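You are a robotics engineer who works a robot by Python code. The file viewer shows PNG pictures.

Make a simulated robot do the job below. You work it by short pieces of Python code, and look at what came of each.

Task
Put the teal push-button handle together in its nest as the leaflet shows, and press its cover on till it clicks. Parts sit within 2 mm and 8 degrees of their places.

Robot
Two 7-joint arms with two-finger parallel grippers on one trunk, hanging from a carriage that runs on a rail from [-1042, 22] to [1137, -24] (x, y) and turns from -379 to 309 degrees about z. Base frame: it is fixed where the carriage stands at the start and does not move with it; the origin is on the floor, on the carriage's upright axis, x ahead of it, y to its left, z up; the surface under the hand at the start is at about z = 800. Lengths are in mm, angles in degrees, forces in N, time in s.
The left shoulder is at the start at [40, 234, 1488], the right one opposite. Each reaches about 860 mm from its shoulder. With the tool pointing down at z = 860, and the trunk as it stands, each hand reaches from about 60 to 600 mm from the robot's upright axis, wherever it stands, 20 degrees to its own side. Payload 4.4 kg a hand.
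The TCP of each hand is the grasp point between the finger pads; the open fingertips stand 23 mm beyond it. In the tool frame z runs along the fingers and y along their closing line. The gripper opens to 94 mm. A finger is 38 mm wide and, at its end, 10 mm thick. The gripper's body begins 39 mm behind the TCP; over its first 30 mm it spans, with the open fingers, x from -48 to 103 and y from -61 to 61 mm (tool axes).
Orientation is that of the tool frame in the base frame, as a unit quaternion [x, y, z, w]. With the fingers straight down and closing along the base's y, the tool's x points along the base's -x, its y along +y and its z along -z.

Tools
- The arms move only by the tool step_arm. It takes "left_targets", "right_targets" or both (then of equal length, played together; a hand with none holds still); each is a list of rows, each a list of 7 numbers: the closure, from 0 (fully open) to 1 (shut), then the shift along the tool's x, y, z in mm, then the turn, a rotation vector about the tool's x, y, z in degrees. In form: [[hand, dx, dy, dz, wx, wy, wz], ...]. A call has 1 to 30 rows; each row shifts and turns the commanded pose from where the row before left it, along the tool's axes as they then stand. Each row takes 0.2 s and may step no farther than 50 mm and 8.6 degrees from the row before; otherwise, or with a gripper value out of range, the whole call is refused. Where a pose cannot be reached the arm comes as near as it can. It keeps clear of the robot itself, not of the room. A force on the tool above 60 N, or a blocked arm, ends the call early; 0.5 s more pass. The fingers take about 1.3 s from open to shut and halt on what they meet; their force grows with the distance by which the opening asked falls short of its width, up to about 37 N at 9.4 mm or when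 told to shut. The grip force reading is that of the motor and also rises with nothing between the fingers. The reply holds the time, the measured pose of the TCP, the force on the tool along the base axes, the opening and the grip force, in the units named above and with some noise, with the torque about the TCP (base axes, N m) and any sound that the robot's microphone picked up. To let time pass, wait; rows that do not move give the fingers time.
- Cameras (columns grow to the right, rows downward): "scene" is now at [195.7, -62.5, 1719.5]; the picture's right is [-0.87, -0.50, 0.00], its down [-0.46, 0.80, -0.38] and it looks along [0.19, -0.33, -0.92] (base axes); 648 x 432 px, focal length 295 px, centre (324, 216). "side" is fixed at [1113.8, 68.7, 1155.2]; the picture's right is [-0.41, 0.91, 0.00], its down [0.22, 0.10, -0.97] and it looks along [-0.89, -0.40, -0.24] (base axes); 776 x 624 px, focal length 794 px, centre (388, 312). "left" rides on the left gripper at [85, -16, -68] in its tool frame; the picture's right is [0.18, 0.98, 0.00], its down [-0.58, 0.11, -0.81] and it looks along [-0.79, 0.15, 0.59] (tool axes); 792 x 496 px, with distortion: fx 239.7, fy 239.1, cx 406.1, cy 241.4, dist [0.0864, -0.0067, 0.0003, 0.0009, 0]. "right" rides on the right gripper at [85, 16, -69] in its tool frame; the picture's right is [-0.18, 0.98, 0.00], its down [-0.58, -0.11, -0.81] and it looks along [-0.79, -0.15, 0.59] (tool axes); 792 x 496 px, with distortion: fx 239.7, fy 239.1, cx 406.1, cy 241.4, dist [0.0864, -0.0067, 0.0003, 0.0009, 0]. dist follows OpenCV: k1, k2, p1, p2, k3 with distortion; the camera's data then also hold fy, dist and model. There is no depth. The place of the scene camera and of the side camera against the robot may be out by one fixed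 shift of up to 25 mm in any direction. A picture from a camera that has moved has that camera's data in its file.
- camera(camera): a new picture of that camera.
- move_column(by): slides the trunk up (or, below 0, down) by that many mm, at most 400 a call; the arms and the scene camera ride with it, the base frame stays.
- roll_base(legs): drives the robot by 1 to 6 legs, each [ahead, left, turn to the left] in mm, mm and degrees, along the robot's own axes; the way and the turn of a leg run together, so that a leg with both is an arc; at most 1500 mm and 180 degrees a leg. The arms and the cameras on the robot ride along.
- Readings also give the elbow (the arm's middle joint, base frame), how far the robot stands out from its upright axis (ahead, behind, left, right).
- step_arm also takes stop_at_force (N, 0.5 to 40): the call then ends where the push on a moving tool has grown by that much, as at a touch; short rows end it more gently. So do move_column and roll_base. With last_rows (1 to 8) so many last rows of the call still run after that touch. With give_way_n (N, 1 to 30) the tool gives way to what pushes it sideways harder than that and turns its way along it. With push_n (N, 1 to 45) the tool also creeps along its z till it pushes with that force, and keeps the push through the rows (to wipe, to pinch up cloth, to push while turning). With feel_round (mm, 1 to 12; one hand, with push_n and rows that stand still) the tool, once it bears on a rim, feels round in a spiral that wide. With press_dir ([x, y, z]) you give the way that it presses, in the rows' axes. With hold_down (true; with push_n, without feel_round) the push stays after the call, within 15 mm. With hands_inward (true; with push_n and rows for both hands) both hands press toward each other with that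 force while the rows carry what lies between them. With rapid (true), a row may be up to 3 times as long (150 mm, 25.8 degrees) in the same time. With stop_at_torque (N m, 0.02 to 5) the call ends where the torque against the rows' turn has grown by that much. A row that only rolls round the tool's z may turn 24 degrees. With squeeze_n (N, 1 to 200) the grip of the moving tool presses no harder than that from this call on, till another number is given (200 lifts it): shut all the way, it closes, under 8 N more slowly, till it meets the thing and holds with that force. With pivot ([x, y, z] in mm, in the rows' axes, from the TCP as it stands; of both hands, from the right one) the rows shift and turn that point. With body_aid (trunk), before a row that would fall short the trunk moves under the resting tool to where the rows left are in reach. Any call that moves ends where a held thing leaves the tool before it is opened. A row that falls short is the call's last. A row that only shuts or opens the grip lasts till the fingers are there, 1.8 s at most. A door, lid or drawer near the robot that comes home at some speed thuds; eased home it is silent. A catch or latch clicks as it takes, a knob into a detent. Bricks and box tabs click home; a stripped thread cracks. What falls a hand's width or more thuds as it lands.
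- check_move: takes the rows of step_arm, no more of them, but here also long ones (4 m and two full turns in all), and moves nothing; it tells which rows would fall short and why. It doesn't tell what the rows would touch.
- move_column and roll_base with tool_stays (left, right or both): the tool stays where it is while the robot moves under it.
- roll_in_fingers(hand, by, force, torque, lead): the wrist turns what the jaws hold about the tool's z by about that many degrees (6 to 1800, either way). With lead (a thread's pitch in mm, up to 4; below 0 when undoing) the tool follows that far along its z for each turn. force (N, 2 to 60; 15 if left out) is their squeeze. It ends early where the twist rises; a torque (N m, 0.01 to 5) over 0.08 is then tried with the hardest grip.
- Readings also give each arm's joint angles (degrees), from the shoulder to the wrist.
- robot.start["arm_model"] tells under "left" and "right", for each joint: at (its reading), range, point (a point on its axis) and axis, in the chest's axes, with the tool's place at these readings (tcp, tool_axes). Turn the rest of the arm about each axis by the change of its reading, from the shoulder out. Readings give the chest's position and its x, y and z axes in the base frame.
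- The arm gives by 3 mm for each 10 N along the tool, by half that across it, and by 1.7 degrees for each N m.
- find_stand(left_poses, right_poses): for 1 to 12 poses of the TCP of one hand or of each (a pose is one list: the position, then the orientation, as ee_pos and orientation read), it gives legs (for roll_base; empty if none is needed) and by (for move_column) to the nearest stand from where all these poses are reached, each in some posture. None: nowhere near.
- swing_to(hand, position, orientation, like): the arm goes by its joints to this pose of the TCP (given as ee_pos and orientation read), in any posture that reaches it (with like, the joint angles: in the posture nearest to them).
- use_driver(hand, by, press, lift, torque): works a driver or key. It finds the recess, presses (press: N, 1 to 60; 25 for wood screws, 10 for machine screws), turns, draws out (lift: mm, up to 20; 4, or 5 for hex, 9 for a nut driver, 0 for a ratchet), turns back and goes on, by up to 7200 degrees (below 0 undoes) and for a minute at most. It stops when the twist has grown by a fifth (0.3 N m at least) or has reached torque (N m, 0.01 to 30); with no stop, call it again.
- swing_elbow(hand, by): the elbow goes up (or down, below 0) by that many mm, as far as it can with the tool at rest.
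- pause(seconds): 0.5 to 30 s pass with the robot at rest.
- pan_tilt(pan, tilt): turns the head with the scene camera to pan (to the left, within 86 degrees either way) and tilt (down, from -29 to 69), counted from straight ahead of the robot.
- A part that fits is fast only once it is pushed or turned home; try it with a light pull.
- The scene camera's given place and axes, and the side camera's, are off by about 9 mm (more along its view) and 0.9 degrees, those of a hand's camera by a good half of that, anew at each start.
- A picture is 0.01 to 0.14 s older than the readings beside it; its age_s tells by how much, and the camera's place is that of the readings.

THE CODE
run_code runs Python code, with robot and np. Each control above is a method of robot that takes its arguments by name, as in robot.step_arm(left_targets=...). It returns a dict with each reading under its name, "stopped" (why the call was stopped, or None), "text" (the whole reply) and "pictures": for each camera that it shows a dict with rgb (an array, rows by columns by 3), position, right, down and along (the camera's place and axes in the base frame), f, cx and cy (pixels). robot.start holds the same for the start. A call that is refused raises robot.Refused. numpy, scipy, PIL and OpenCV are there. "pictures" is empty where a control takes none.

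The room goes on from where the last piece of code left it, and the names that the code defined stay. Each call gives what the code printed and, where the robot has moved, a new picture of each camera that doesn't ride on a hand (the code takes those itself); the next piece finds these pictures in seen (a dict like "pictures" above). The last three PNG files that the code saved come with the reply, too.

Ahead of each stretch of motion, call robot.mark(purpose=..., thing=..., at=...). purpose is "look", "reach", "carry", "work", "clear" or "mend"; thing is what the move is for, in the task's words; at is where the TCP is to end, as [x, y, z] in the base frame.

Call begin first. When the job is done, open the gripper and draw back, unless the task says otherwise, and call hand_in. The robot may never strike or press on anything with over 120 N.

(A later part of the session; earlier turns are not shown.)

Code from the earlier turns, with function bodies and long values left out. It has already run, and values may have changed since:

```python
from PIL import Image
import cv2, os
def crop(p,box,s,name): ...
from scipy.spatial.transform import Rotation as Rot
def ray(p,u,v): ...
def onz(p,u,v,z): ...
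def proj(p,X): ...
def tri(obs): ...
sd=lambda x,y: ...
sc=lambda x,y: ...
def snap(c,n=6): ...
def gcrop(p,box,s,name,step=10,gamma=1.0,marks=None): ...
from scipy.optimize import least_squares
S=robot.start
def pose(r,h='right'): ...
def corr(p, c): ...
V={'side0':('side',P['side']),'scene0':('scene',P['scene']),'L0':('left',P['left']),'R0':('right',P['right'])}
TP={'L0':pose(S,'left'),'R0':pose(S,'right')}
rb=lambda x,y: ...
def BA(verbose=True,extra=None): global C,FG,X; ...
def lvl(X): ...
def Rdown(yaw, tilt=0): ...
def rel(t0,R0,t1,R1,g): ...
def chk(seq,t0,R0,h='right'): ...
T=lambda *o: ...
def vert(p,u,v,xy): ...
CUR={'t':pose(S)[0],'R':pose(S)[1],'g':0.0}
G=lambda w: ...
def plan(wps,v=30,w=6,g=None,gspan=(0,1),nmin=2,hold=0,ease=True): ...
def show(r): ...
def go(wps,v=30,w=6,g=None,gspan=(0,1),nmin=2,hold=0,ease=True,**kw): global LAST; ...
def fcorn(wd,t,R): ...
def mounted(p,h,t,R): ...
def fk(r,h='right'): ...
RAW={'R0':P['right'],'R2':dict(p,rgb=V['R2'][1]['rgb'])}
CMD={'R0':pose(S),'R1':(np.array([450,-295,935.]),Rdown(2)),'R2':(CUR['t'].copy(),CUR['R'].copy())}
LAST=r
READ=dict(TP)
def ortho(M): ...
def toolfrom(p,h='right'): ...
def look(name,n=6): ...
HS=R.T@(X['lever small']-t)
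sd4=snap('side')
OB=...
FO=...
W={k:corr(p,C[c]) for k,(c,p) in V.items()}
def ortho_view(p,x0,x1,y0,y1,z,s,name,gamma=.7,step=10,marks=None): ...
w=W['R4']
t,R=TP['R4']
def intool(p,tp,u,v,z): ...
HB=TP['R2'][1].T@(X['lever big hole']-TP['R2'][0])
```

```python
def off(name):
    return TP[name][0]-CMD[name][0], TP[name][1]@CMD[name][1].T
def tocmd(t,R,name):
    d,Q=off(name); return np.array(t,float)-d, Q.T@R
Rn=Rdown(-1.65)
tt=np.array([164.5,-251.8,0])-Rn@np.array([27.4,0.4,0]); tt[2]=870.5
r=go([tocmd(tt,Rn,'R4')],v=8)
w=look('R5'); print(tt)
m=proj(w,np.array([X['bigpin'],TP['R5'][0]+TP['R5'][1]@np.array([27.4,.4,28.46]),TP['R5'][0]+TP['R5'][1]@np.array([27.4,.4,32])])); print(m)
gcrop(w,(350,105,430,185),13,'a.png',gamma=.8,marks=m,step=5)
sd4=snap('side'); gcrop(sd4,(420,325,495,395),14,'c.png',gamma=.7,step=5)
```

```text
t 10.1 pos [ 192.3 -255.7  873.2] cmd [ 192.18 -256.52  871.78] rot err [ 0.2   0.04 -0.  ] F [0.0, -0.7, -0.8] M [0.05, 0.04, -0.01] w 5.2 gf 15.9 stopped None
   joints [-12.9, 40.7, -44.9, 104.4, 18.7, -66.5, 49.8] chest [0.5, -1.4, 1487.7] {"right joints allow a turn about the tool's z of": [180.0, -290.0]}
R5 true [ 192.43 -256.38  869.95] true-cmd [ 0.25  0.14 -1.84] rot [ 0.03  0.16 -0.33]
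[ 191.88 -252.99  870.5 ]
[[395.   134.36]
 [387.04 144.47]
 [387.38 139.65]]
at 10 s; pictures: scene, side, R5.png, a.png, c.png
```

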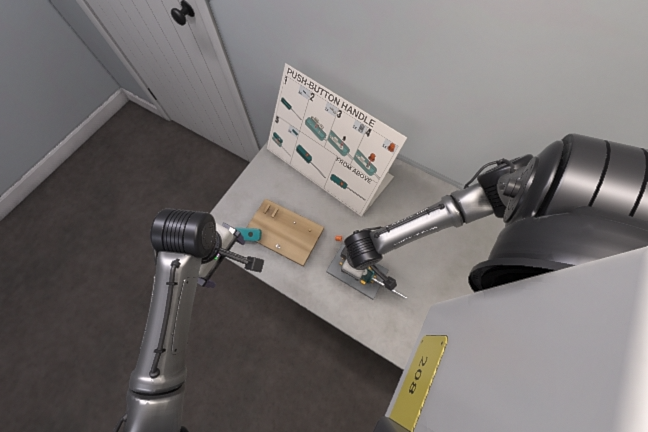

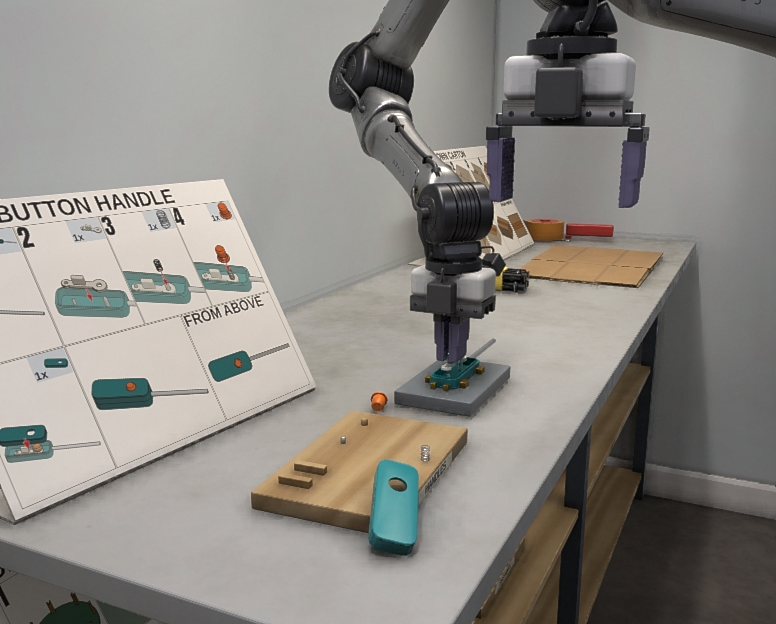

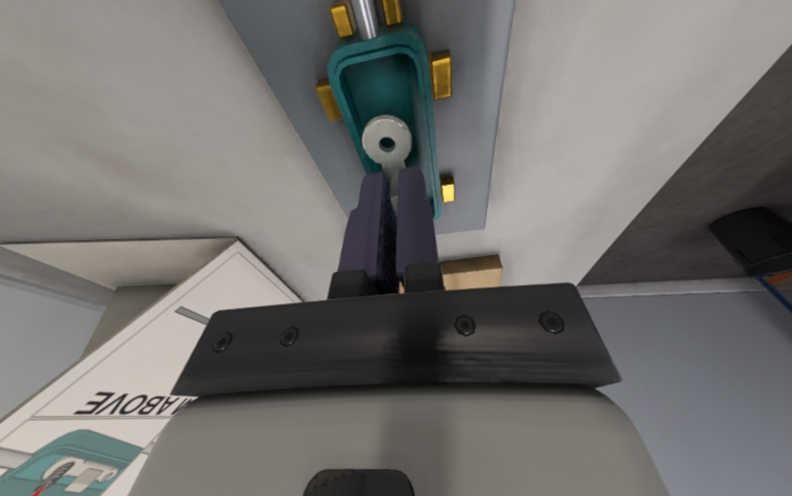

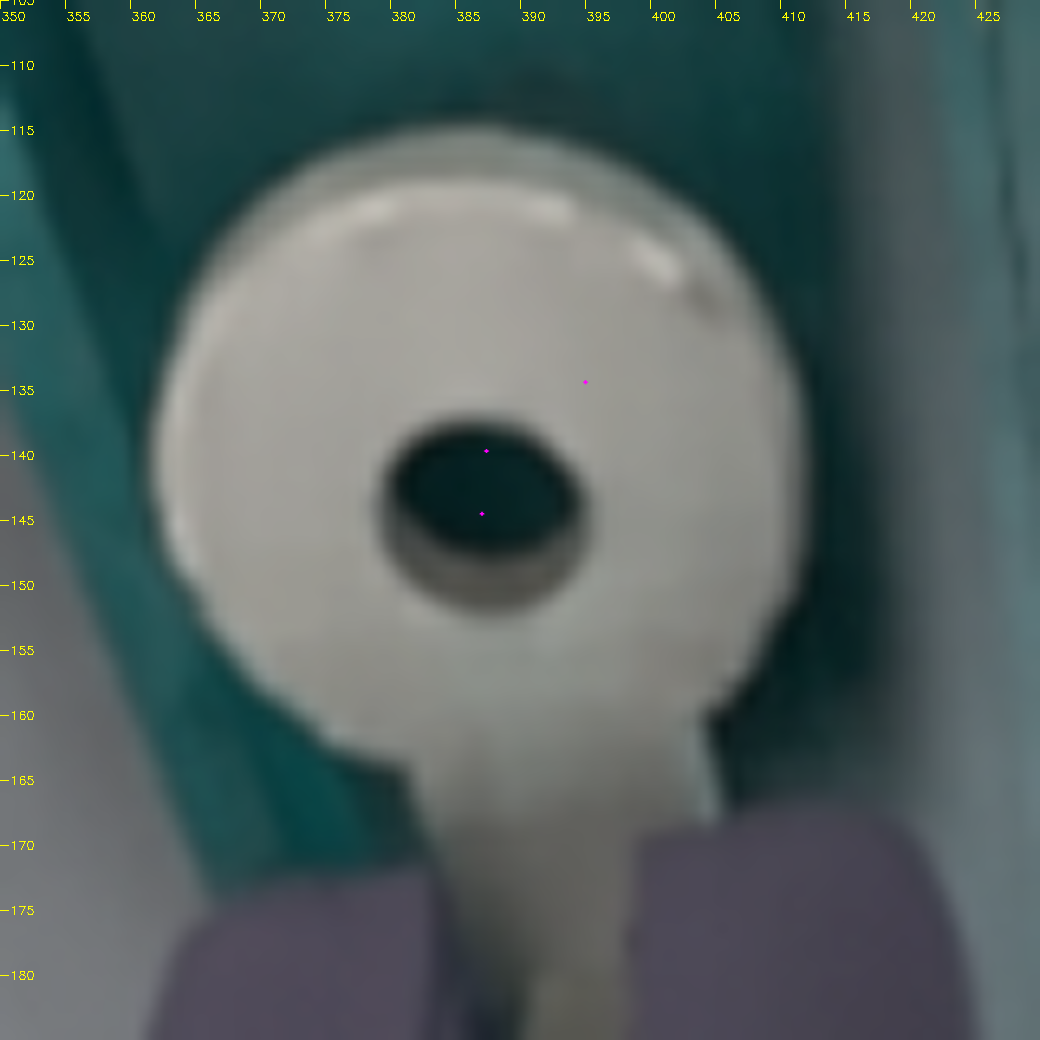

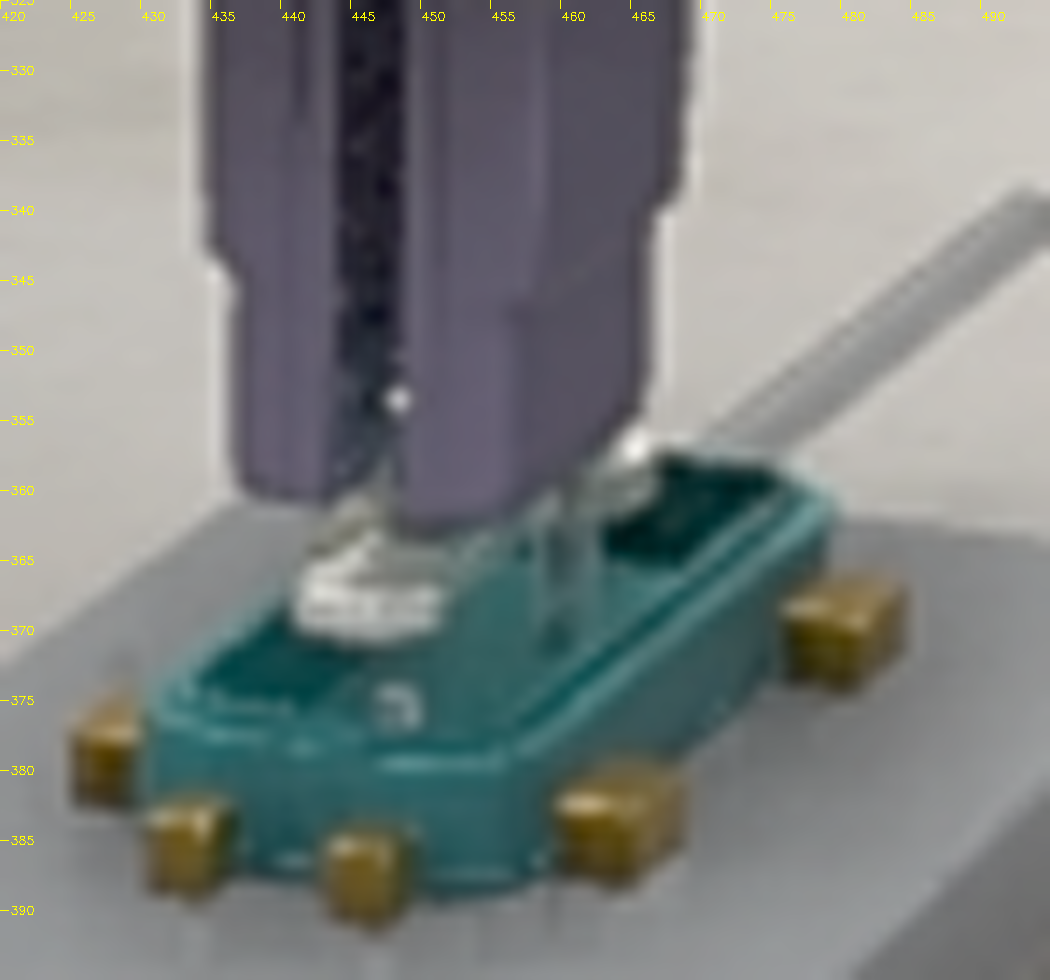

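```python
ortho_view(W['R5'],115,235,-285,-220,831.5,11,'a.png',marks=[X['bigpin'],X['smallpin']]);
def jac(r,h='right'):
    m=S['arm_model'][h]; q=np.radians(np.array(r[h+'_joint angles'])-m['at']); Rc=np.eye(3); tc=np.zeros(3); ax=[];pt=[]
    for j in range(7):
        a=np.array(m['axis'][j]); p0=np.array(m['point'][j]); ax.append(Rc@a); pt.append(Rc@p0+tc)
        Q=Rot.from_rotvec(q[j]*a).as_matrix(); tc=tc+Rc@(p0-Q@p0); Rc=Rc@Q
    tcp=Rc@np.array(m['tcp'])+tc
    return np.array([np.r_[np.cross(a,tcp-p)*np.pi/180,a] for a,p in zip(ax,pt)]).T
print(jac(LAST))
gcrop(w,(305,0,465,130),8,'b.png',gamma=.7)
```

```text
[[10.76  0.09  6.73  1.96 -1.93  1.89  0.  ]
 [ 0.   -9.89 -3.79  5.44  1.73  2.1   0.  ]
 [ 2.67  0.38  1.8   4.69  0.   -0.02 -0.  ]
 [ 0.   -0.97 -0.17  0.79  0.61  0.74 -0.  ]
 [-1.    0.   -0.65 -0.54  0.68 -0.67 -0.  ]
 [ 0.    0.22 -0.74  0.29 -0.4  -0.   -1.  ]]
at 10 s; pictures: a.png, b.png
```

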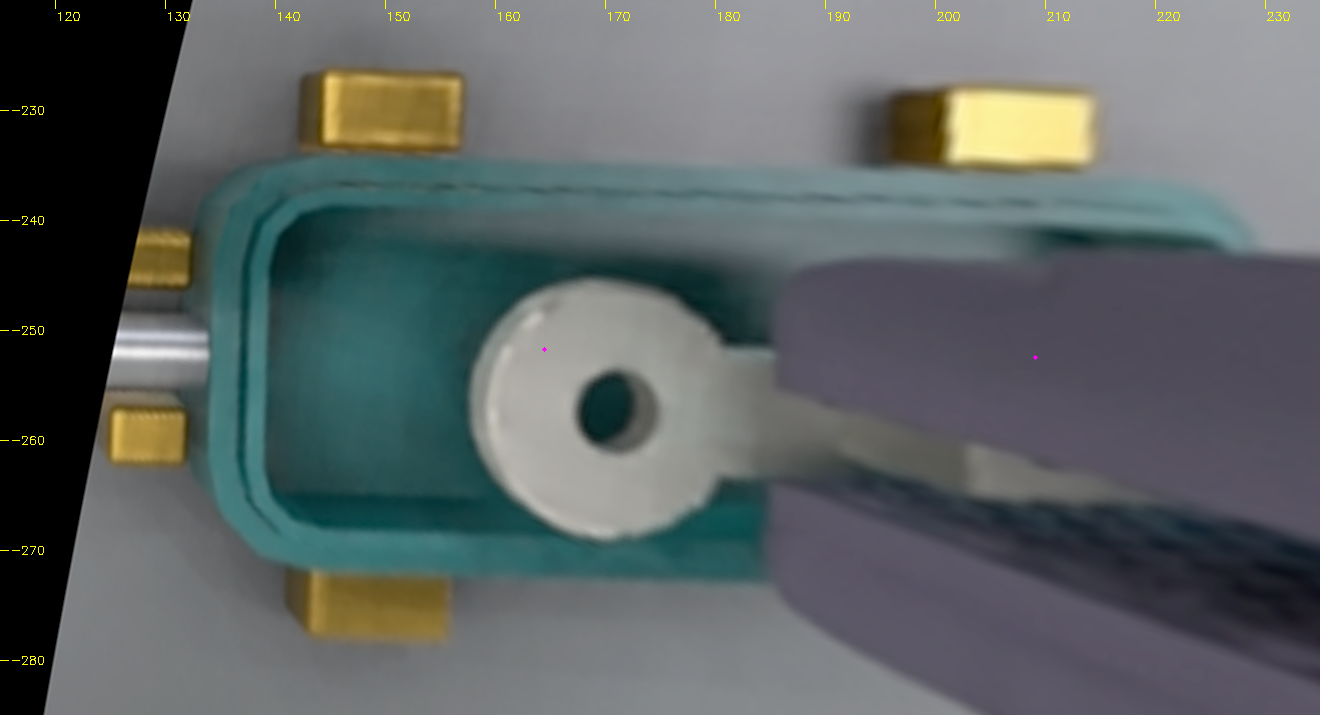

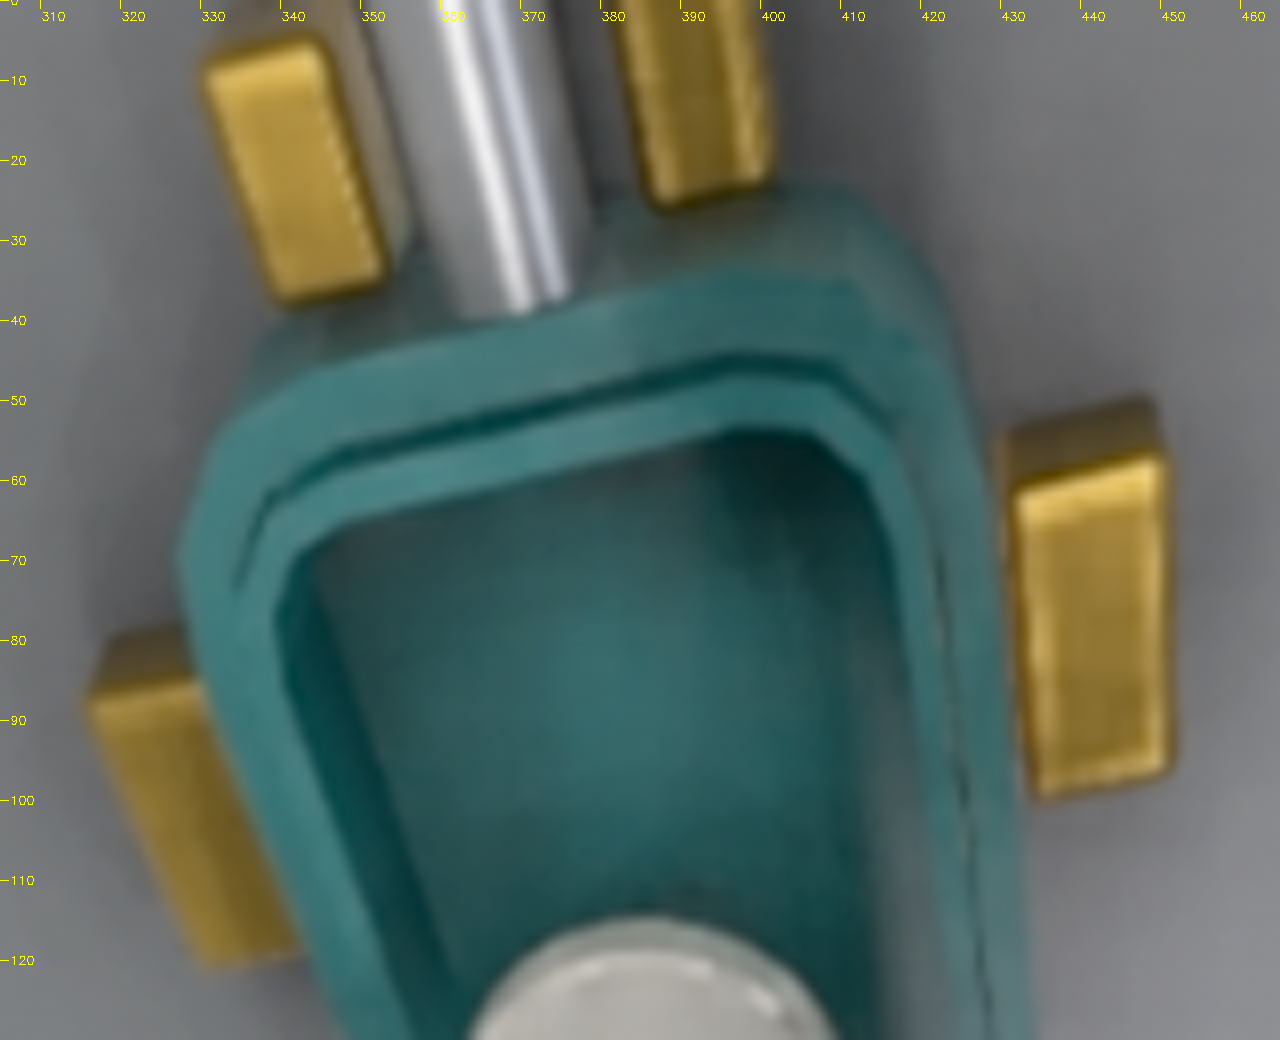

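```python
from scipy.ndimage import map_coordinates, gaussian_filter
def nestT(g):
    return np.array([g['x0'],g['y0'],0]),Rot.from_euler('z',g['psi'],degrees=True).as_matrix()
def nest_segs(g):
    s=[]
    def add(n,a,b): s.append((n,np.array(a,float),np.array(b,float)))
    for sg in(1,-1):
        add('lip',(-g['li']+7,sg*g['wi'],g['zl']),(g['li']-7,sg*g['wi'],g['zl']))
        add('lipend',(sg*g['li'],-8,g['zl']),(sg*g['li'],8,g['zl']))
        add('out',(-g['lo']+12,sg*g['wo'],g['zs']),(g['lo']-12,sg*g['wo'],g['zs']))
        for sx in(1,-1):
            c=sx*g['bc']
            add('blk',(c-5,sg*g['bo'],g['zb']),(c+5,sg*g['bo'],g['zb']))
            add('blkend',(c+g['bl'],sg*(g['bo']-1.2),g['zb']),(c+g['bl'],sg*(g['bo']-4.5),g['zb']))
            add('blkend2',(c-g['bl'],sg*(g['bo']-1.2),g['zb']),(c-g['bl'],sg*(g['bo']-4.5),g['zb']))
        add('plate',(-70,sg*g['pw'],g['zp']),(72,sg*g['pw'],g['zp']))
    add('plateend',(g['pl'],-45,g['zp']),(g['pl'],45,g['zp']))
    o,R=nestT(g); return [(n,o+R@a,o+R@b) for n,a,b in s]
NG=dict(x0=184.3,y0=-252.5,psi=-1.68,li=45,wi=14.65,zl=832.3,lo=49.5,wo=18.9,zs=830,bc=30.7,bo=26.5,bl=6.9,zb=824,pw=49.5,pl=78,zp=817.4)
def moved(p,tp,d):
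    # d: shift (mm) and turn (deg) of the hand, base axes
    Q=Rot.from_rotvec(np.radians(d[3:])).as_matrix(); q=dict(p)
    q['position']=tp[0]+d[:3]+Q@(p['position']-tp[0])
    for k in('right','down','along'): q[k]=Q@p[k]
    return q
def draw(p,segs,box,s,name,gamma=.7,extra=None):
    gcrop(p,box,s,name,gamma=gamma,step=20); im=np.array(Image.open(name))
    for n,a,b in segs:
        P3=a+(b-a)*np.linspace(0,1,max(2,int(np.linalg.norm(b-a)/1.5)))[:,None]
        dep=(P3-p['position'])@p['along']; uv=proj(p,P3)
        for q,dd in zip(uv,dep):
            if dd>25 and abs(q).max()<2000: cv2.circle(im,(int((q[0]-box[0])*s),int((q[1]-box[1])*s)),1,(255,0,255),-1)
    if extra is not None:
        for q in extra: cv2.circle(im,(int((q[0]-box[0])*s),int((q[1]-box[1])*s)),1,(255,255,0),-1)
    Image.fromarray(im).save(name)
D={'R4':np.zeros(6),'R5':np.array([.25,1.8,0,0,0,0])}
draw(W['R4'],nest_segs(NG),(230,0,520,240),4.5,'a.png')
draw(moved(W['R5'],TP['R5'],D['R5']),nest_segs(NG),(230,0,520,240),4.5,'b.png')
draw(W['side0'],nest_segs(NG),(385,330,520,425),10,'c.png')
```

```text
at 10 s; pictures: a.png, b.png, c.png
```

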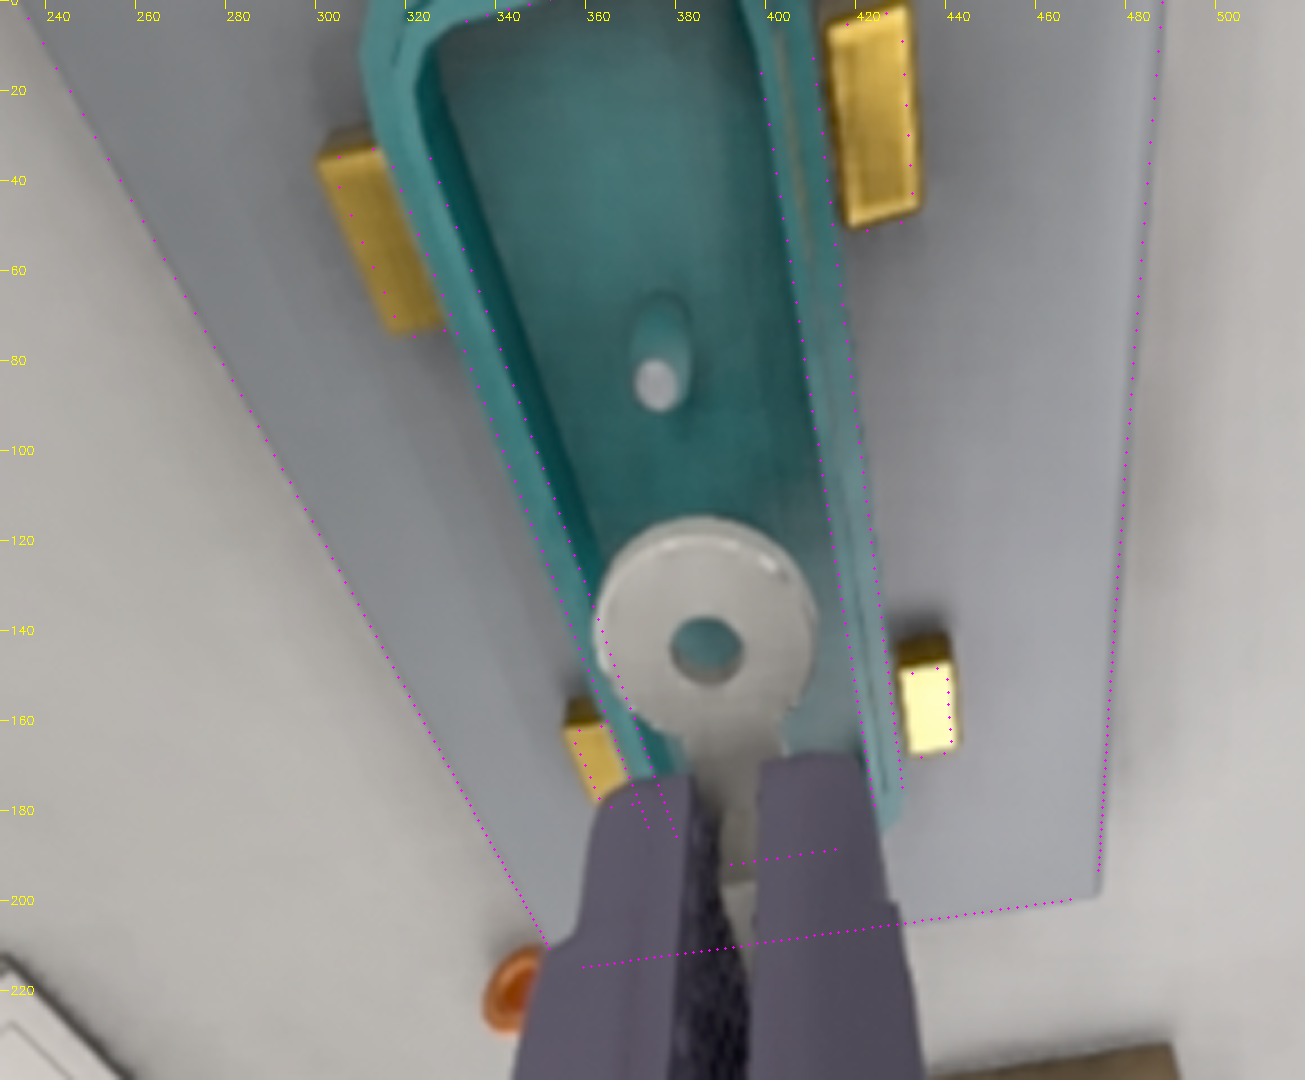

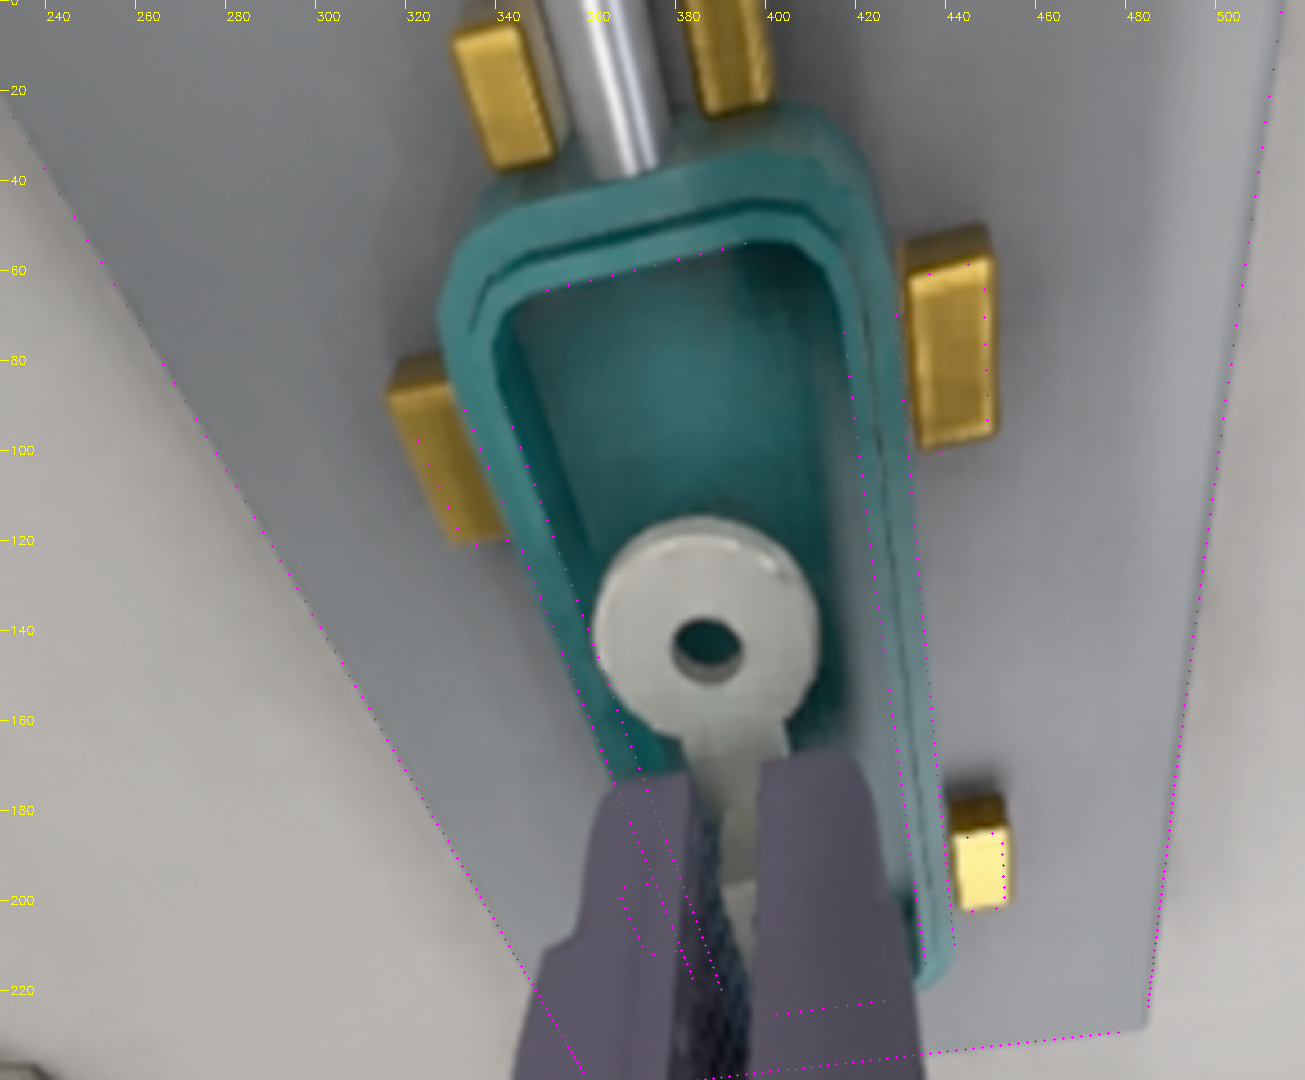

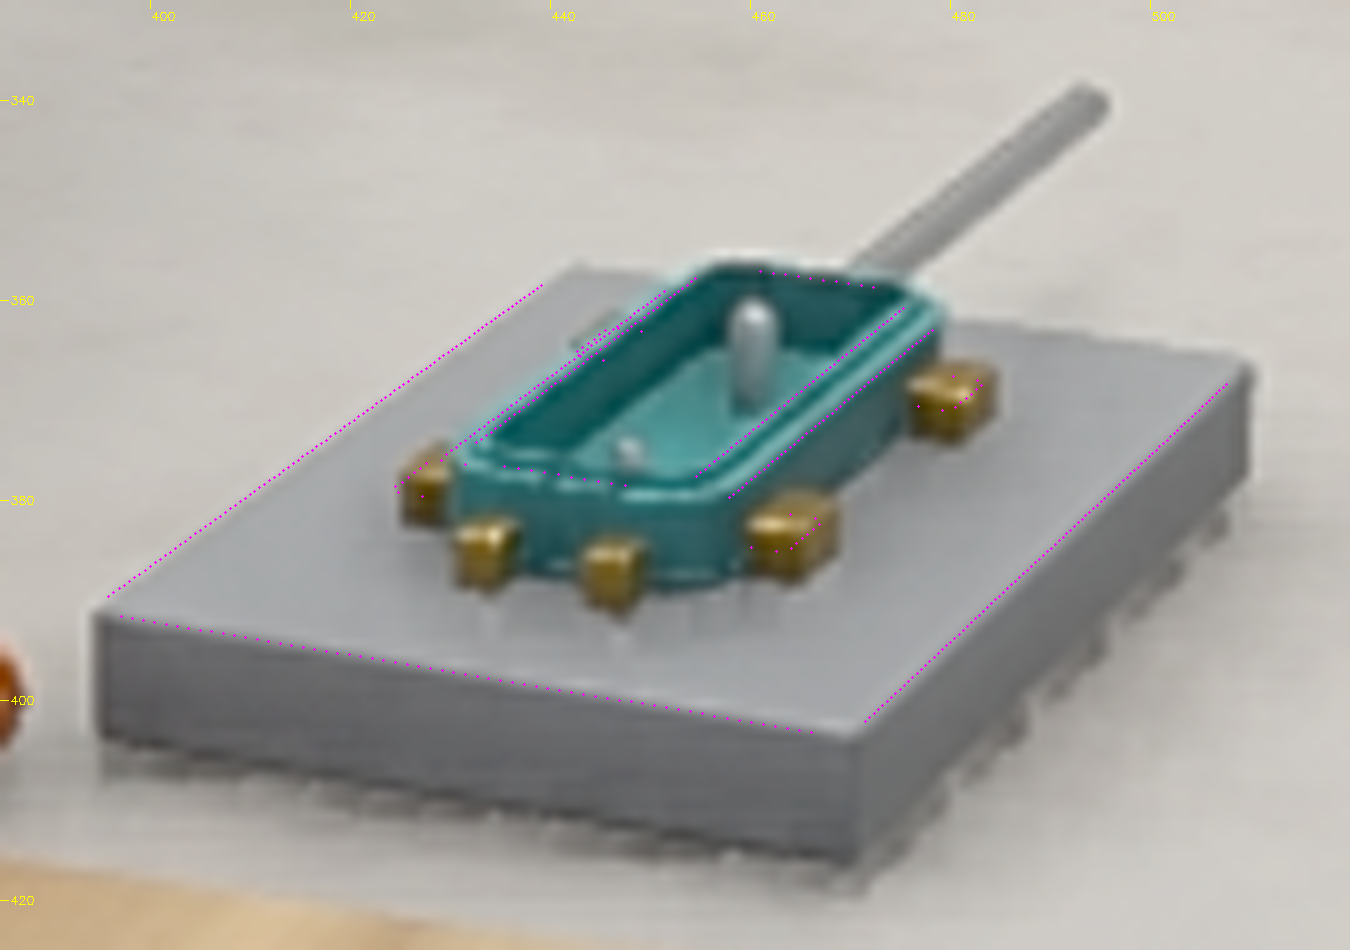

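```python
def samp(segs,ns):
    P3=[];T3=[];N=[]
    for (n,a,b),k in zip(segs,ns):
        P3.append(a+(b-a)*np.linspace(0,1,k)[:,None]); T3.append(np.tile((b-a)/np.linalg.norm(b-a),(k,1))); N+=[n]*k
    return np.vstack(P3),np.vstack(T3),np.array(N)
def nsamp(segs,st=1.5): return [max(3,int(np.linalg.norm(b-a)/st)) for n,a,b in segs]
def find_edges(p,P3,T3,mask,k,gmin=2.5):
    uv=proj(p,P3); tg=proj(p,P3+T3*.2)-uv; tg/=np.linalg.norm(tg,axis=1)[:,None]+1e-9; nr=np.c_[-tg[:,1],tg[:,0]]
    H,Wd=p['rgb'].shape[:2]; rel_=P3-p['position']; dep=rel_@p['along']
    ok=(dep>20)&(dep/np.linalg.norm(rel_,axis=1)>.45)&(uv[:,0]>4)&(uv[:,0]<Wd-4)&(uv[:,1]>3)&(uv[:,1]<H-4)
    ui=np.clip(np.nan_to_num(uv),0,[Wd-1,H-1]).astype(int)
    if mask is not None: ok&=mask[ui[:,1],ui[:,0]]==0
    img=(p['rgb']/255.)**.7*255
    ss=np.arange(-k-1,k+1.01,.25); prof=0
    for a in(-1,0,1):
        q=np.clip(uv,-50,1000)[:,None]+nr[:,None]*ss[None,:,None]+a*tg[:,None]-.5
        prof=prof+np.stack([map_coordinates(img[...,c],[q[...,1],q[...,0]],order=1,mode='nearest') for c in range(3)],-1)/3
    prof=gaussian_filter(prof,(0,1.6,0)); gr=np.linalg.norm(np.gradient(prof,.25,axis=1),axis=2)
    g2=gr[:,4:-4]; j=g2.argmax(1); ok&=(j>0)&(j<g2.shape[1]-1)&(g2.max(1)>gmin); j=j+4; i=np.arange(len(j))
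    a,b,c=gr[i,j-1],gr[i,j],gr[i,j+1]; d=ss[j]+.25*np.clip((a-c)/(2*(a-2*b+c)-1e-9),-1,1)
    return ok,uv+nr*d[:,None],nr
def polymask(*polys):
    m=np.zeros((496,792),np.uint8)
    for pl in polys: cv2.fillPoly(m,[np.array(pl,np.int32)],1)
    return m
BODY=[(160,400),(205,305),(580,278),(630,385),(700,496),(100,496)]
MK={}
MK['R4']=MK['R5']=polymask(BODY,[(356,130),(370,110),(402,110),(416,130),(414,162),(424,164),(434,200),(448,290),(325,300),(346,208),(357,170)])
def fit_model(segf,g0,free,views,D,skip={},ks=(3,2,1.5),fixD=(),sig=(1.2,.15),gs={},verbose=True,st=1.5):
    g=dict(g0); ns=nsamp(segf(g),st); hv=[v for v in views if v in D and v not in fixD]
    cam=lambda v,d: moved(W[v],TP[v],d) if d is not None else W[v]
    for k in ks:
        P3,T3,N=samp(segf(g),ns); E={}
        for v in views:
            ok,e,nr=find_edges(cam(v,D.get(v)),P3,T3,MK.get(v),k if v in D else min(k,1.5))
            sk=skip.get(v,()); ok&=~(sk(P3,N) if callable(sk) else np.isin(N,sk)); E[v]=(ok,e,nr)
        def res(x,det=False):
            gg=dict(g); gg.update(zip(free,x)); Dn=dict(D); Dn.update({v:x[len(free)+6*i:len(free)+6*i+6] for i,v in enumerate(hv)})
            P3=samp(segf(gg),ns)[0]; r=[]
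            for v in views:
                ok,e,nr=E[v]; r.append(((proj(cam(v,Dn.get(v)),P3[ok])-e[ok])*nr[ok]).sum(1))
            if det: return gg,Dn,r
            r=[q/.6 for q in r]
            pri=[Dn[v]/np.repeat(sig,3) for v in hv]+[np.array([(gg[n]-g0[n])/gs.get(n,3.) for n in free])]
            return np.concatenate(r+[np.tile(q/3,9) for q in pri])
        x0=np.r_[[g[n] for n in free],np.ravel([D[v] for v in hv])]
        s=least_squares(res,x0,loss='cauchy',f_scale=.8); g,Dn,r=res(s.x,True); D.update(Dn)
    if verbose:
        print({n:round(float(g[n]),2) for n in free})
        for v,q in zip(views,r): print(v,len(q),'med',round(float(np.median(np.abs(q))),2),D.get(v), TP[v][0]+D[v][:3] if v in D else '')
    return g,E
NG.update(zb=825,bo=27.5)
def sskip(P3,N): return np.isin(N,['blk','blkend','blkend2'])|((N=='out')&(P3[:,1]<-252))|((N=='lip')&(P3[:,1]>-252))|((N=='lipend')&(P3[:,0]>180))
NG1,E=fit_model(nest_segs,NG,list(NG),['R4','R5','side0'],D,skip={'side0':sskip})
for v,n in(('R4','a.png'),('R5','b.png')): draw(moved(W[v],TP[v],D[v]),nest_segs(NG1),(230,0,520,240),4.5,n,extra=E[v][1][E[v][0]])
```

```text
{'x0': 181.28, 'y0': -251.96, 'psi': -1.59, 'li': 42.49, 'wi': 14.49, 'zl': 833.11, 'lo': 49.52, 'wo': 19.09, 'zs': 830.86, 'bc': 29.49, 'bo': 26.55, 'bl': 6.45, 'zb': 827.18, 'pw': 49.64, 'pl': 80.72, 'zp': 817.21}
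R4 333 med 0.12 [-0.29  0.21 -1.   -0.08  0.13 -0.03] [ 203.41 -250.26  889.71]
R5 318 med 0.11 [ 0.25  2.14 -0.34 -0.01  0.2   0.06] [ 192.68 -254.24  869.6 ]
side0 356 med 0.04 None
at 10 s; pictures: a.png, b.png
```

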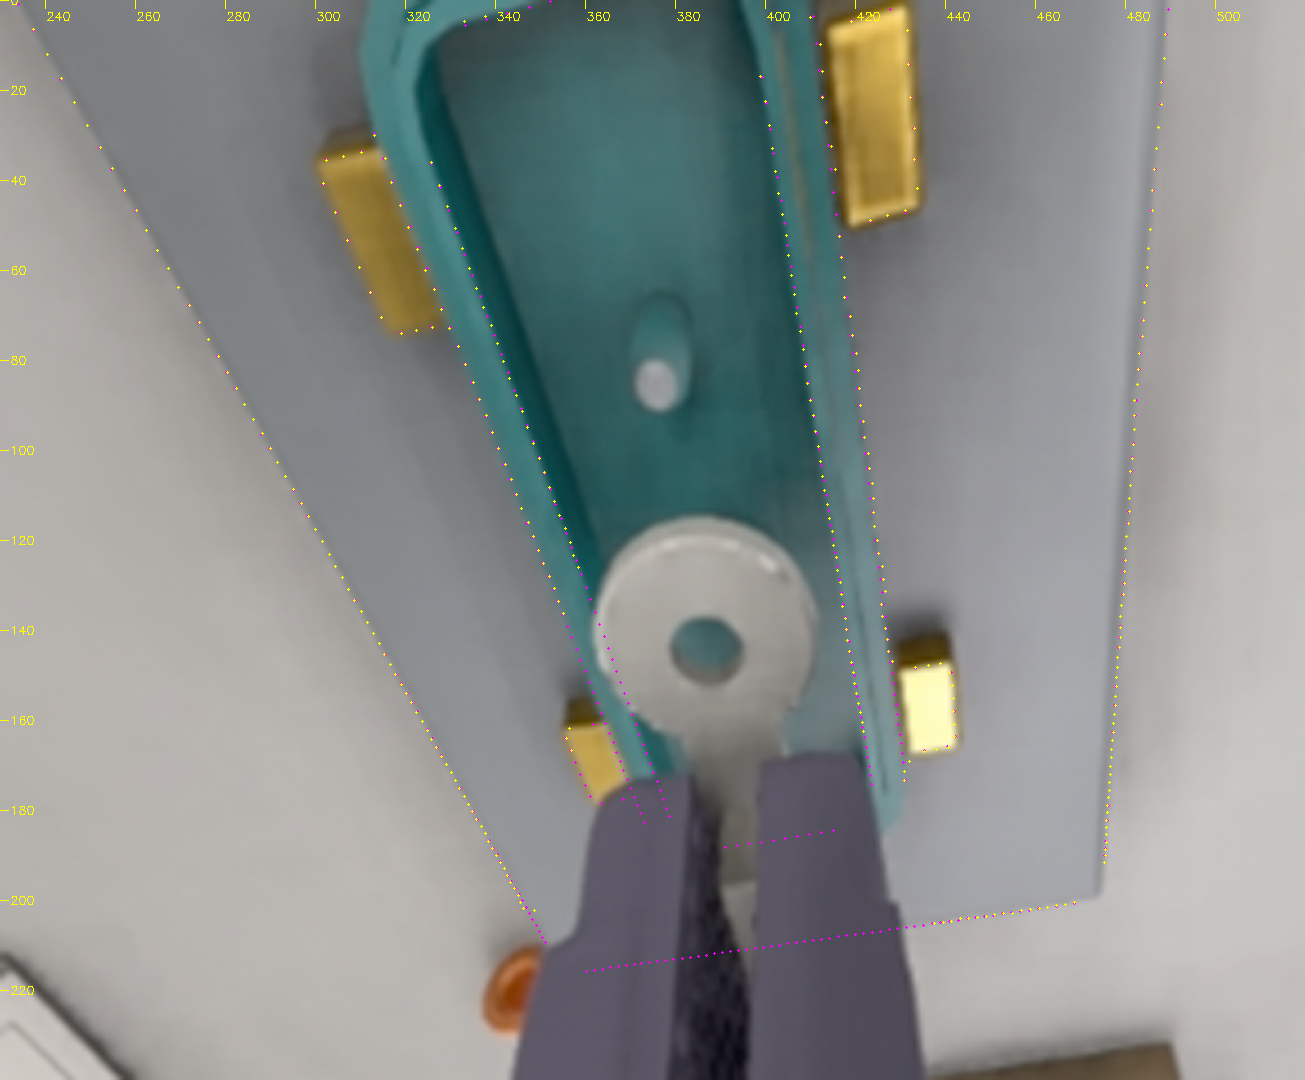

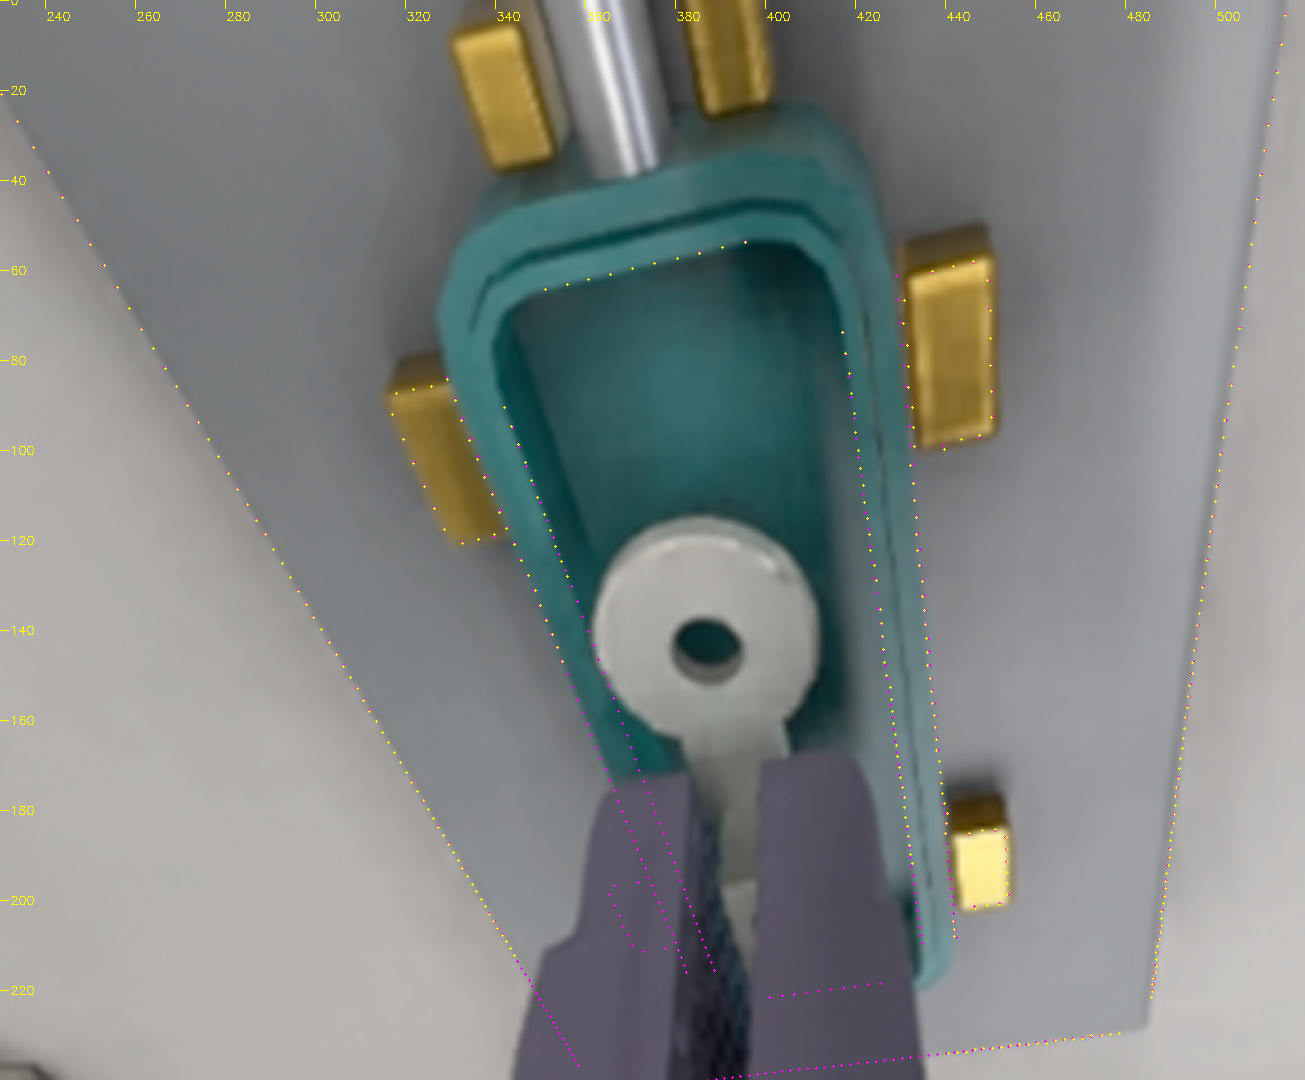

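```python
NGa=dict(NG1); NGa.update(zb=825.3,x0=183.3,li=44.3,pl=78.7,bc=30.2)
NG2,E=fit_model(nest_segs,NGa,[k for k in NG if k not in('zb','lo')],['R4','R5','side0'],D,skip={'side0':sskip})
cam=lambda v: moved(W[v],TP[v],D[v]) if v in D else W[v]
def true(v): return TP[v][0]+D[v][:3],Rot.from_rotvec(np.radians(D[v][3:])).as_matrix()@TP[v][1]
PIN=tri([(cam('R4'),375.8,85.6),(W['side0'],460.2,360.5)]); print(PIN); PIN=PIN[0]
o,Rn_=nestT(NG2); print('pin in nest',Rn_.T@(PIN-o), 'by R4 only',Rn_.T@(onz(cam('R4'),375.8,85.6,836)-o))
t,R=true('R5'); print('hole',Rn_.T@(t+R@np.array([27.4,.4,32])-o),Rn_.T@(t+R@np.array([-17.3,.45,32])-o))
```

```text
{'x0': 181.27, 'y0': -252.32, 'psi': -1.59, 'li': 43.42, 'wi': 14.5, 'zl': 832.75, 'wo': 19.1, 'zs': 830.5, 'bc': 29.89, 'bo': 26.72, 'bl': 6.51, 'pw': 49.68, 'pl': 79.88, 'zp': 816.86}
R4 329 med 0.13 [-1.05 -0.09 -1.26 -0.09  0.19 -0.03] [ 202.65 -250.56  889.45]
R5 319 med 0.1 [-0.73  1.83 -0.59 -0.02  0.21  0.04] [ 191.7  -254.55  869.35]
side0 355 med 0.04 None 
(array([ 163.12, -252.03,  835.42]), [np.float64(0.2), np.float64(0.2)])
pin in nest [-18.15  -0.21 835.42] by R4 only [-18.45   0.12 836.  ]
hole [-17.21  -1.56 837.62] [ 27.48  -1.65 837.19]
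at 10 s; pictures: none, as the robot has not moved
```

```python
NG=NG2; PINn=np.array([-18.3,0,835.6])
def loc(name,mask,d0=None,ks=(6,3,1.5),skip=()):
    MK[name]=mask
    # start between the camera's pose data and the arm's reading
    if d0 is None: d0=np.r_[.5*(READ[name][0]+np.array([0,1,-2.5])-TP[name][0]),0,0,0]
    D[name]=np.array(d0,float); g,E=fit_model(nest_segs,NG,[],[name],D,ks=ks,skip={name:skip})
    draw(cam(name),nest_segs(NG),(230,0,540,260),4.2,'fit.png',extra=E[name][1][E[name][0]])
    t,R=true(name); print('  true-cmd',t-CMD[name][0],'true-read',t-READ[name][0],'rot vs nest',np.degrees(Rot.from_matrix(R@Rdown(NG['psi']).T).as_rotvec()))
    return t,R
def innest(P): o,R=nestT(NG); return R.T@(P-o)
r=go([(CUR['t']+np.array([-1.05,1.65,-.5]),CUR['R'])],nmin=2)
w=look('R6'); t,R=loc('R6',MK['R5'])
print('hole',innest(t+R@np.array([27.4,.4,32])),innest(t+R@np.array([-17.3,.45,32])))
gcrop(w,(350,105,430,185),13,'a.png',gamma=.8,step=5)
```

```text
t 10.9 pos [ 191.8 -253.2  872.3] cmd [ 191.13 -254.87  871.28] rot err [-0.03  0.04 -0.35] F [0.1, -0.1, 0.1] M [0.0, -0.02, -0.01] w 5.2 gf 15.3 stopped None
   joints [-13.0, 40.4, -45.0, 104.5, 18.3, -66.6, 50.0] chest [0.5, -1.3, 1487.7] {"right joints allow a turn about the tool's z of": [170.0, -290.0]}
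R6 true [ 192.2  -252.52  870.8 ] true-cmd [ 1.07  2.35 -0.48] rot [ 0.1   0.04 -0.27]
{}
R6 304 med 0.15 [ 0.19 -0.05 -1.8  -0.14  0.56  0.  ] [ 192.39 -252.57  869.  ]
  true-cmd [ 1.26  2.31 -2.29] true-read [ 0.59  0.63 -3.3 ] rot vs nest [-0.24  0.79 -0.17]
hole [-16.71   0.4  837.37] [ 27.99   0.32 836.76]
at 11 s; pictures: scene, side, R6.png, fit.png, a.png
```

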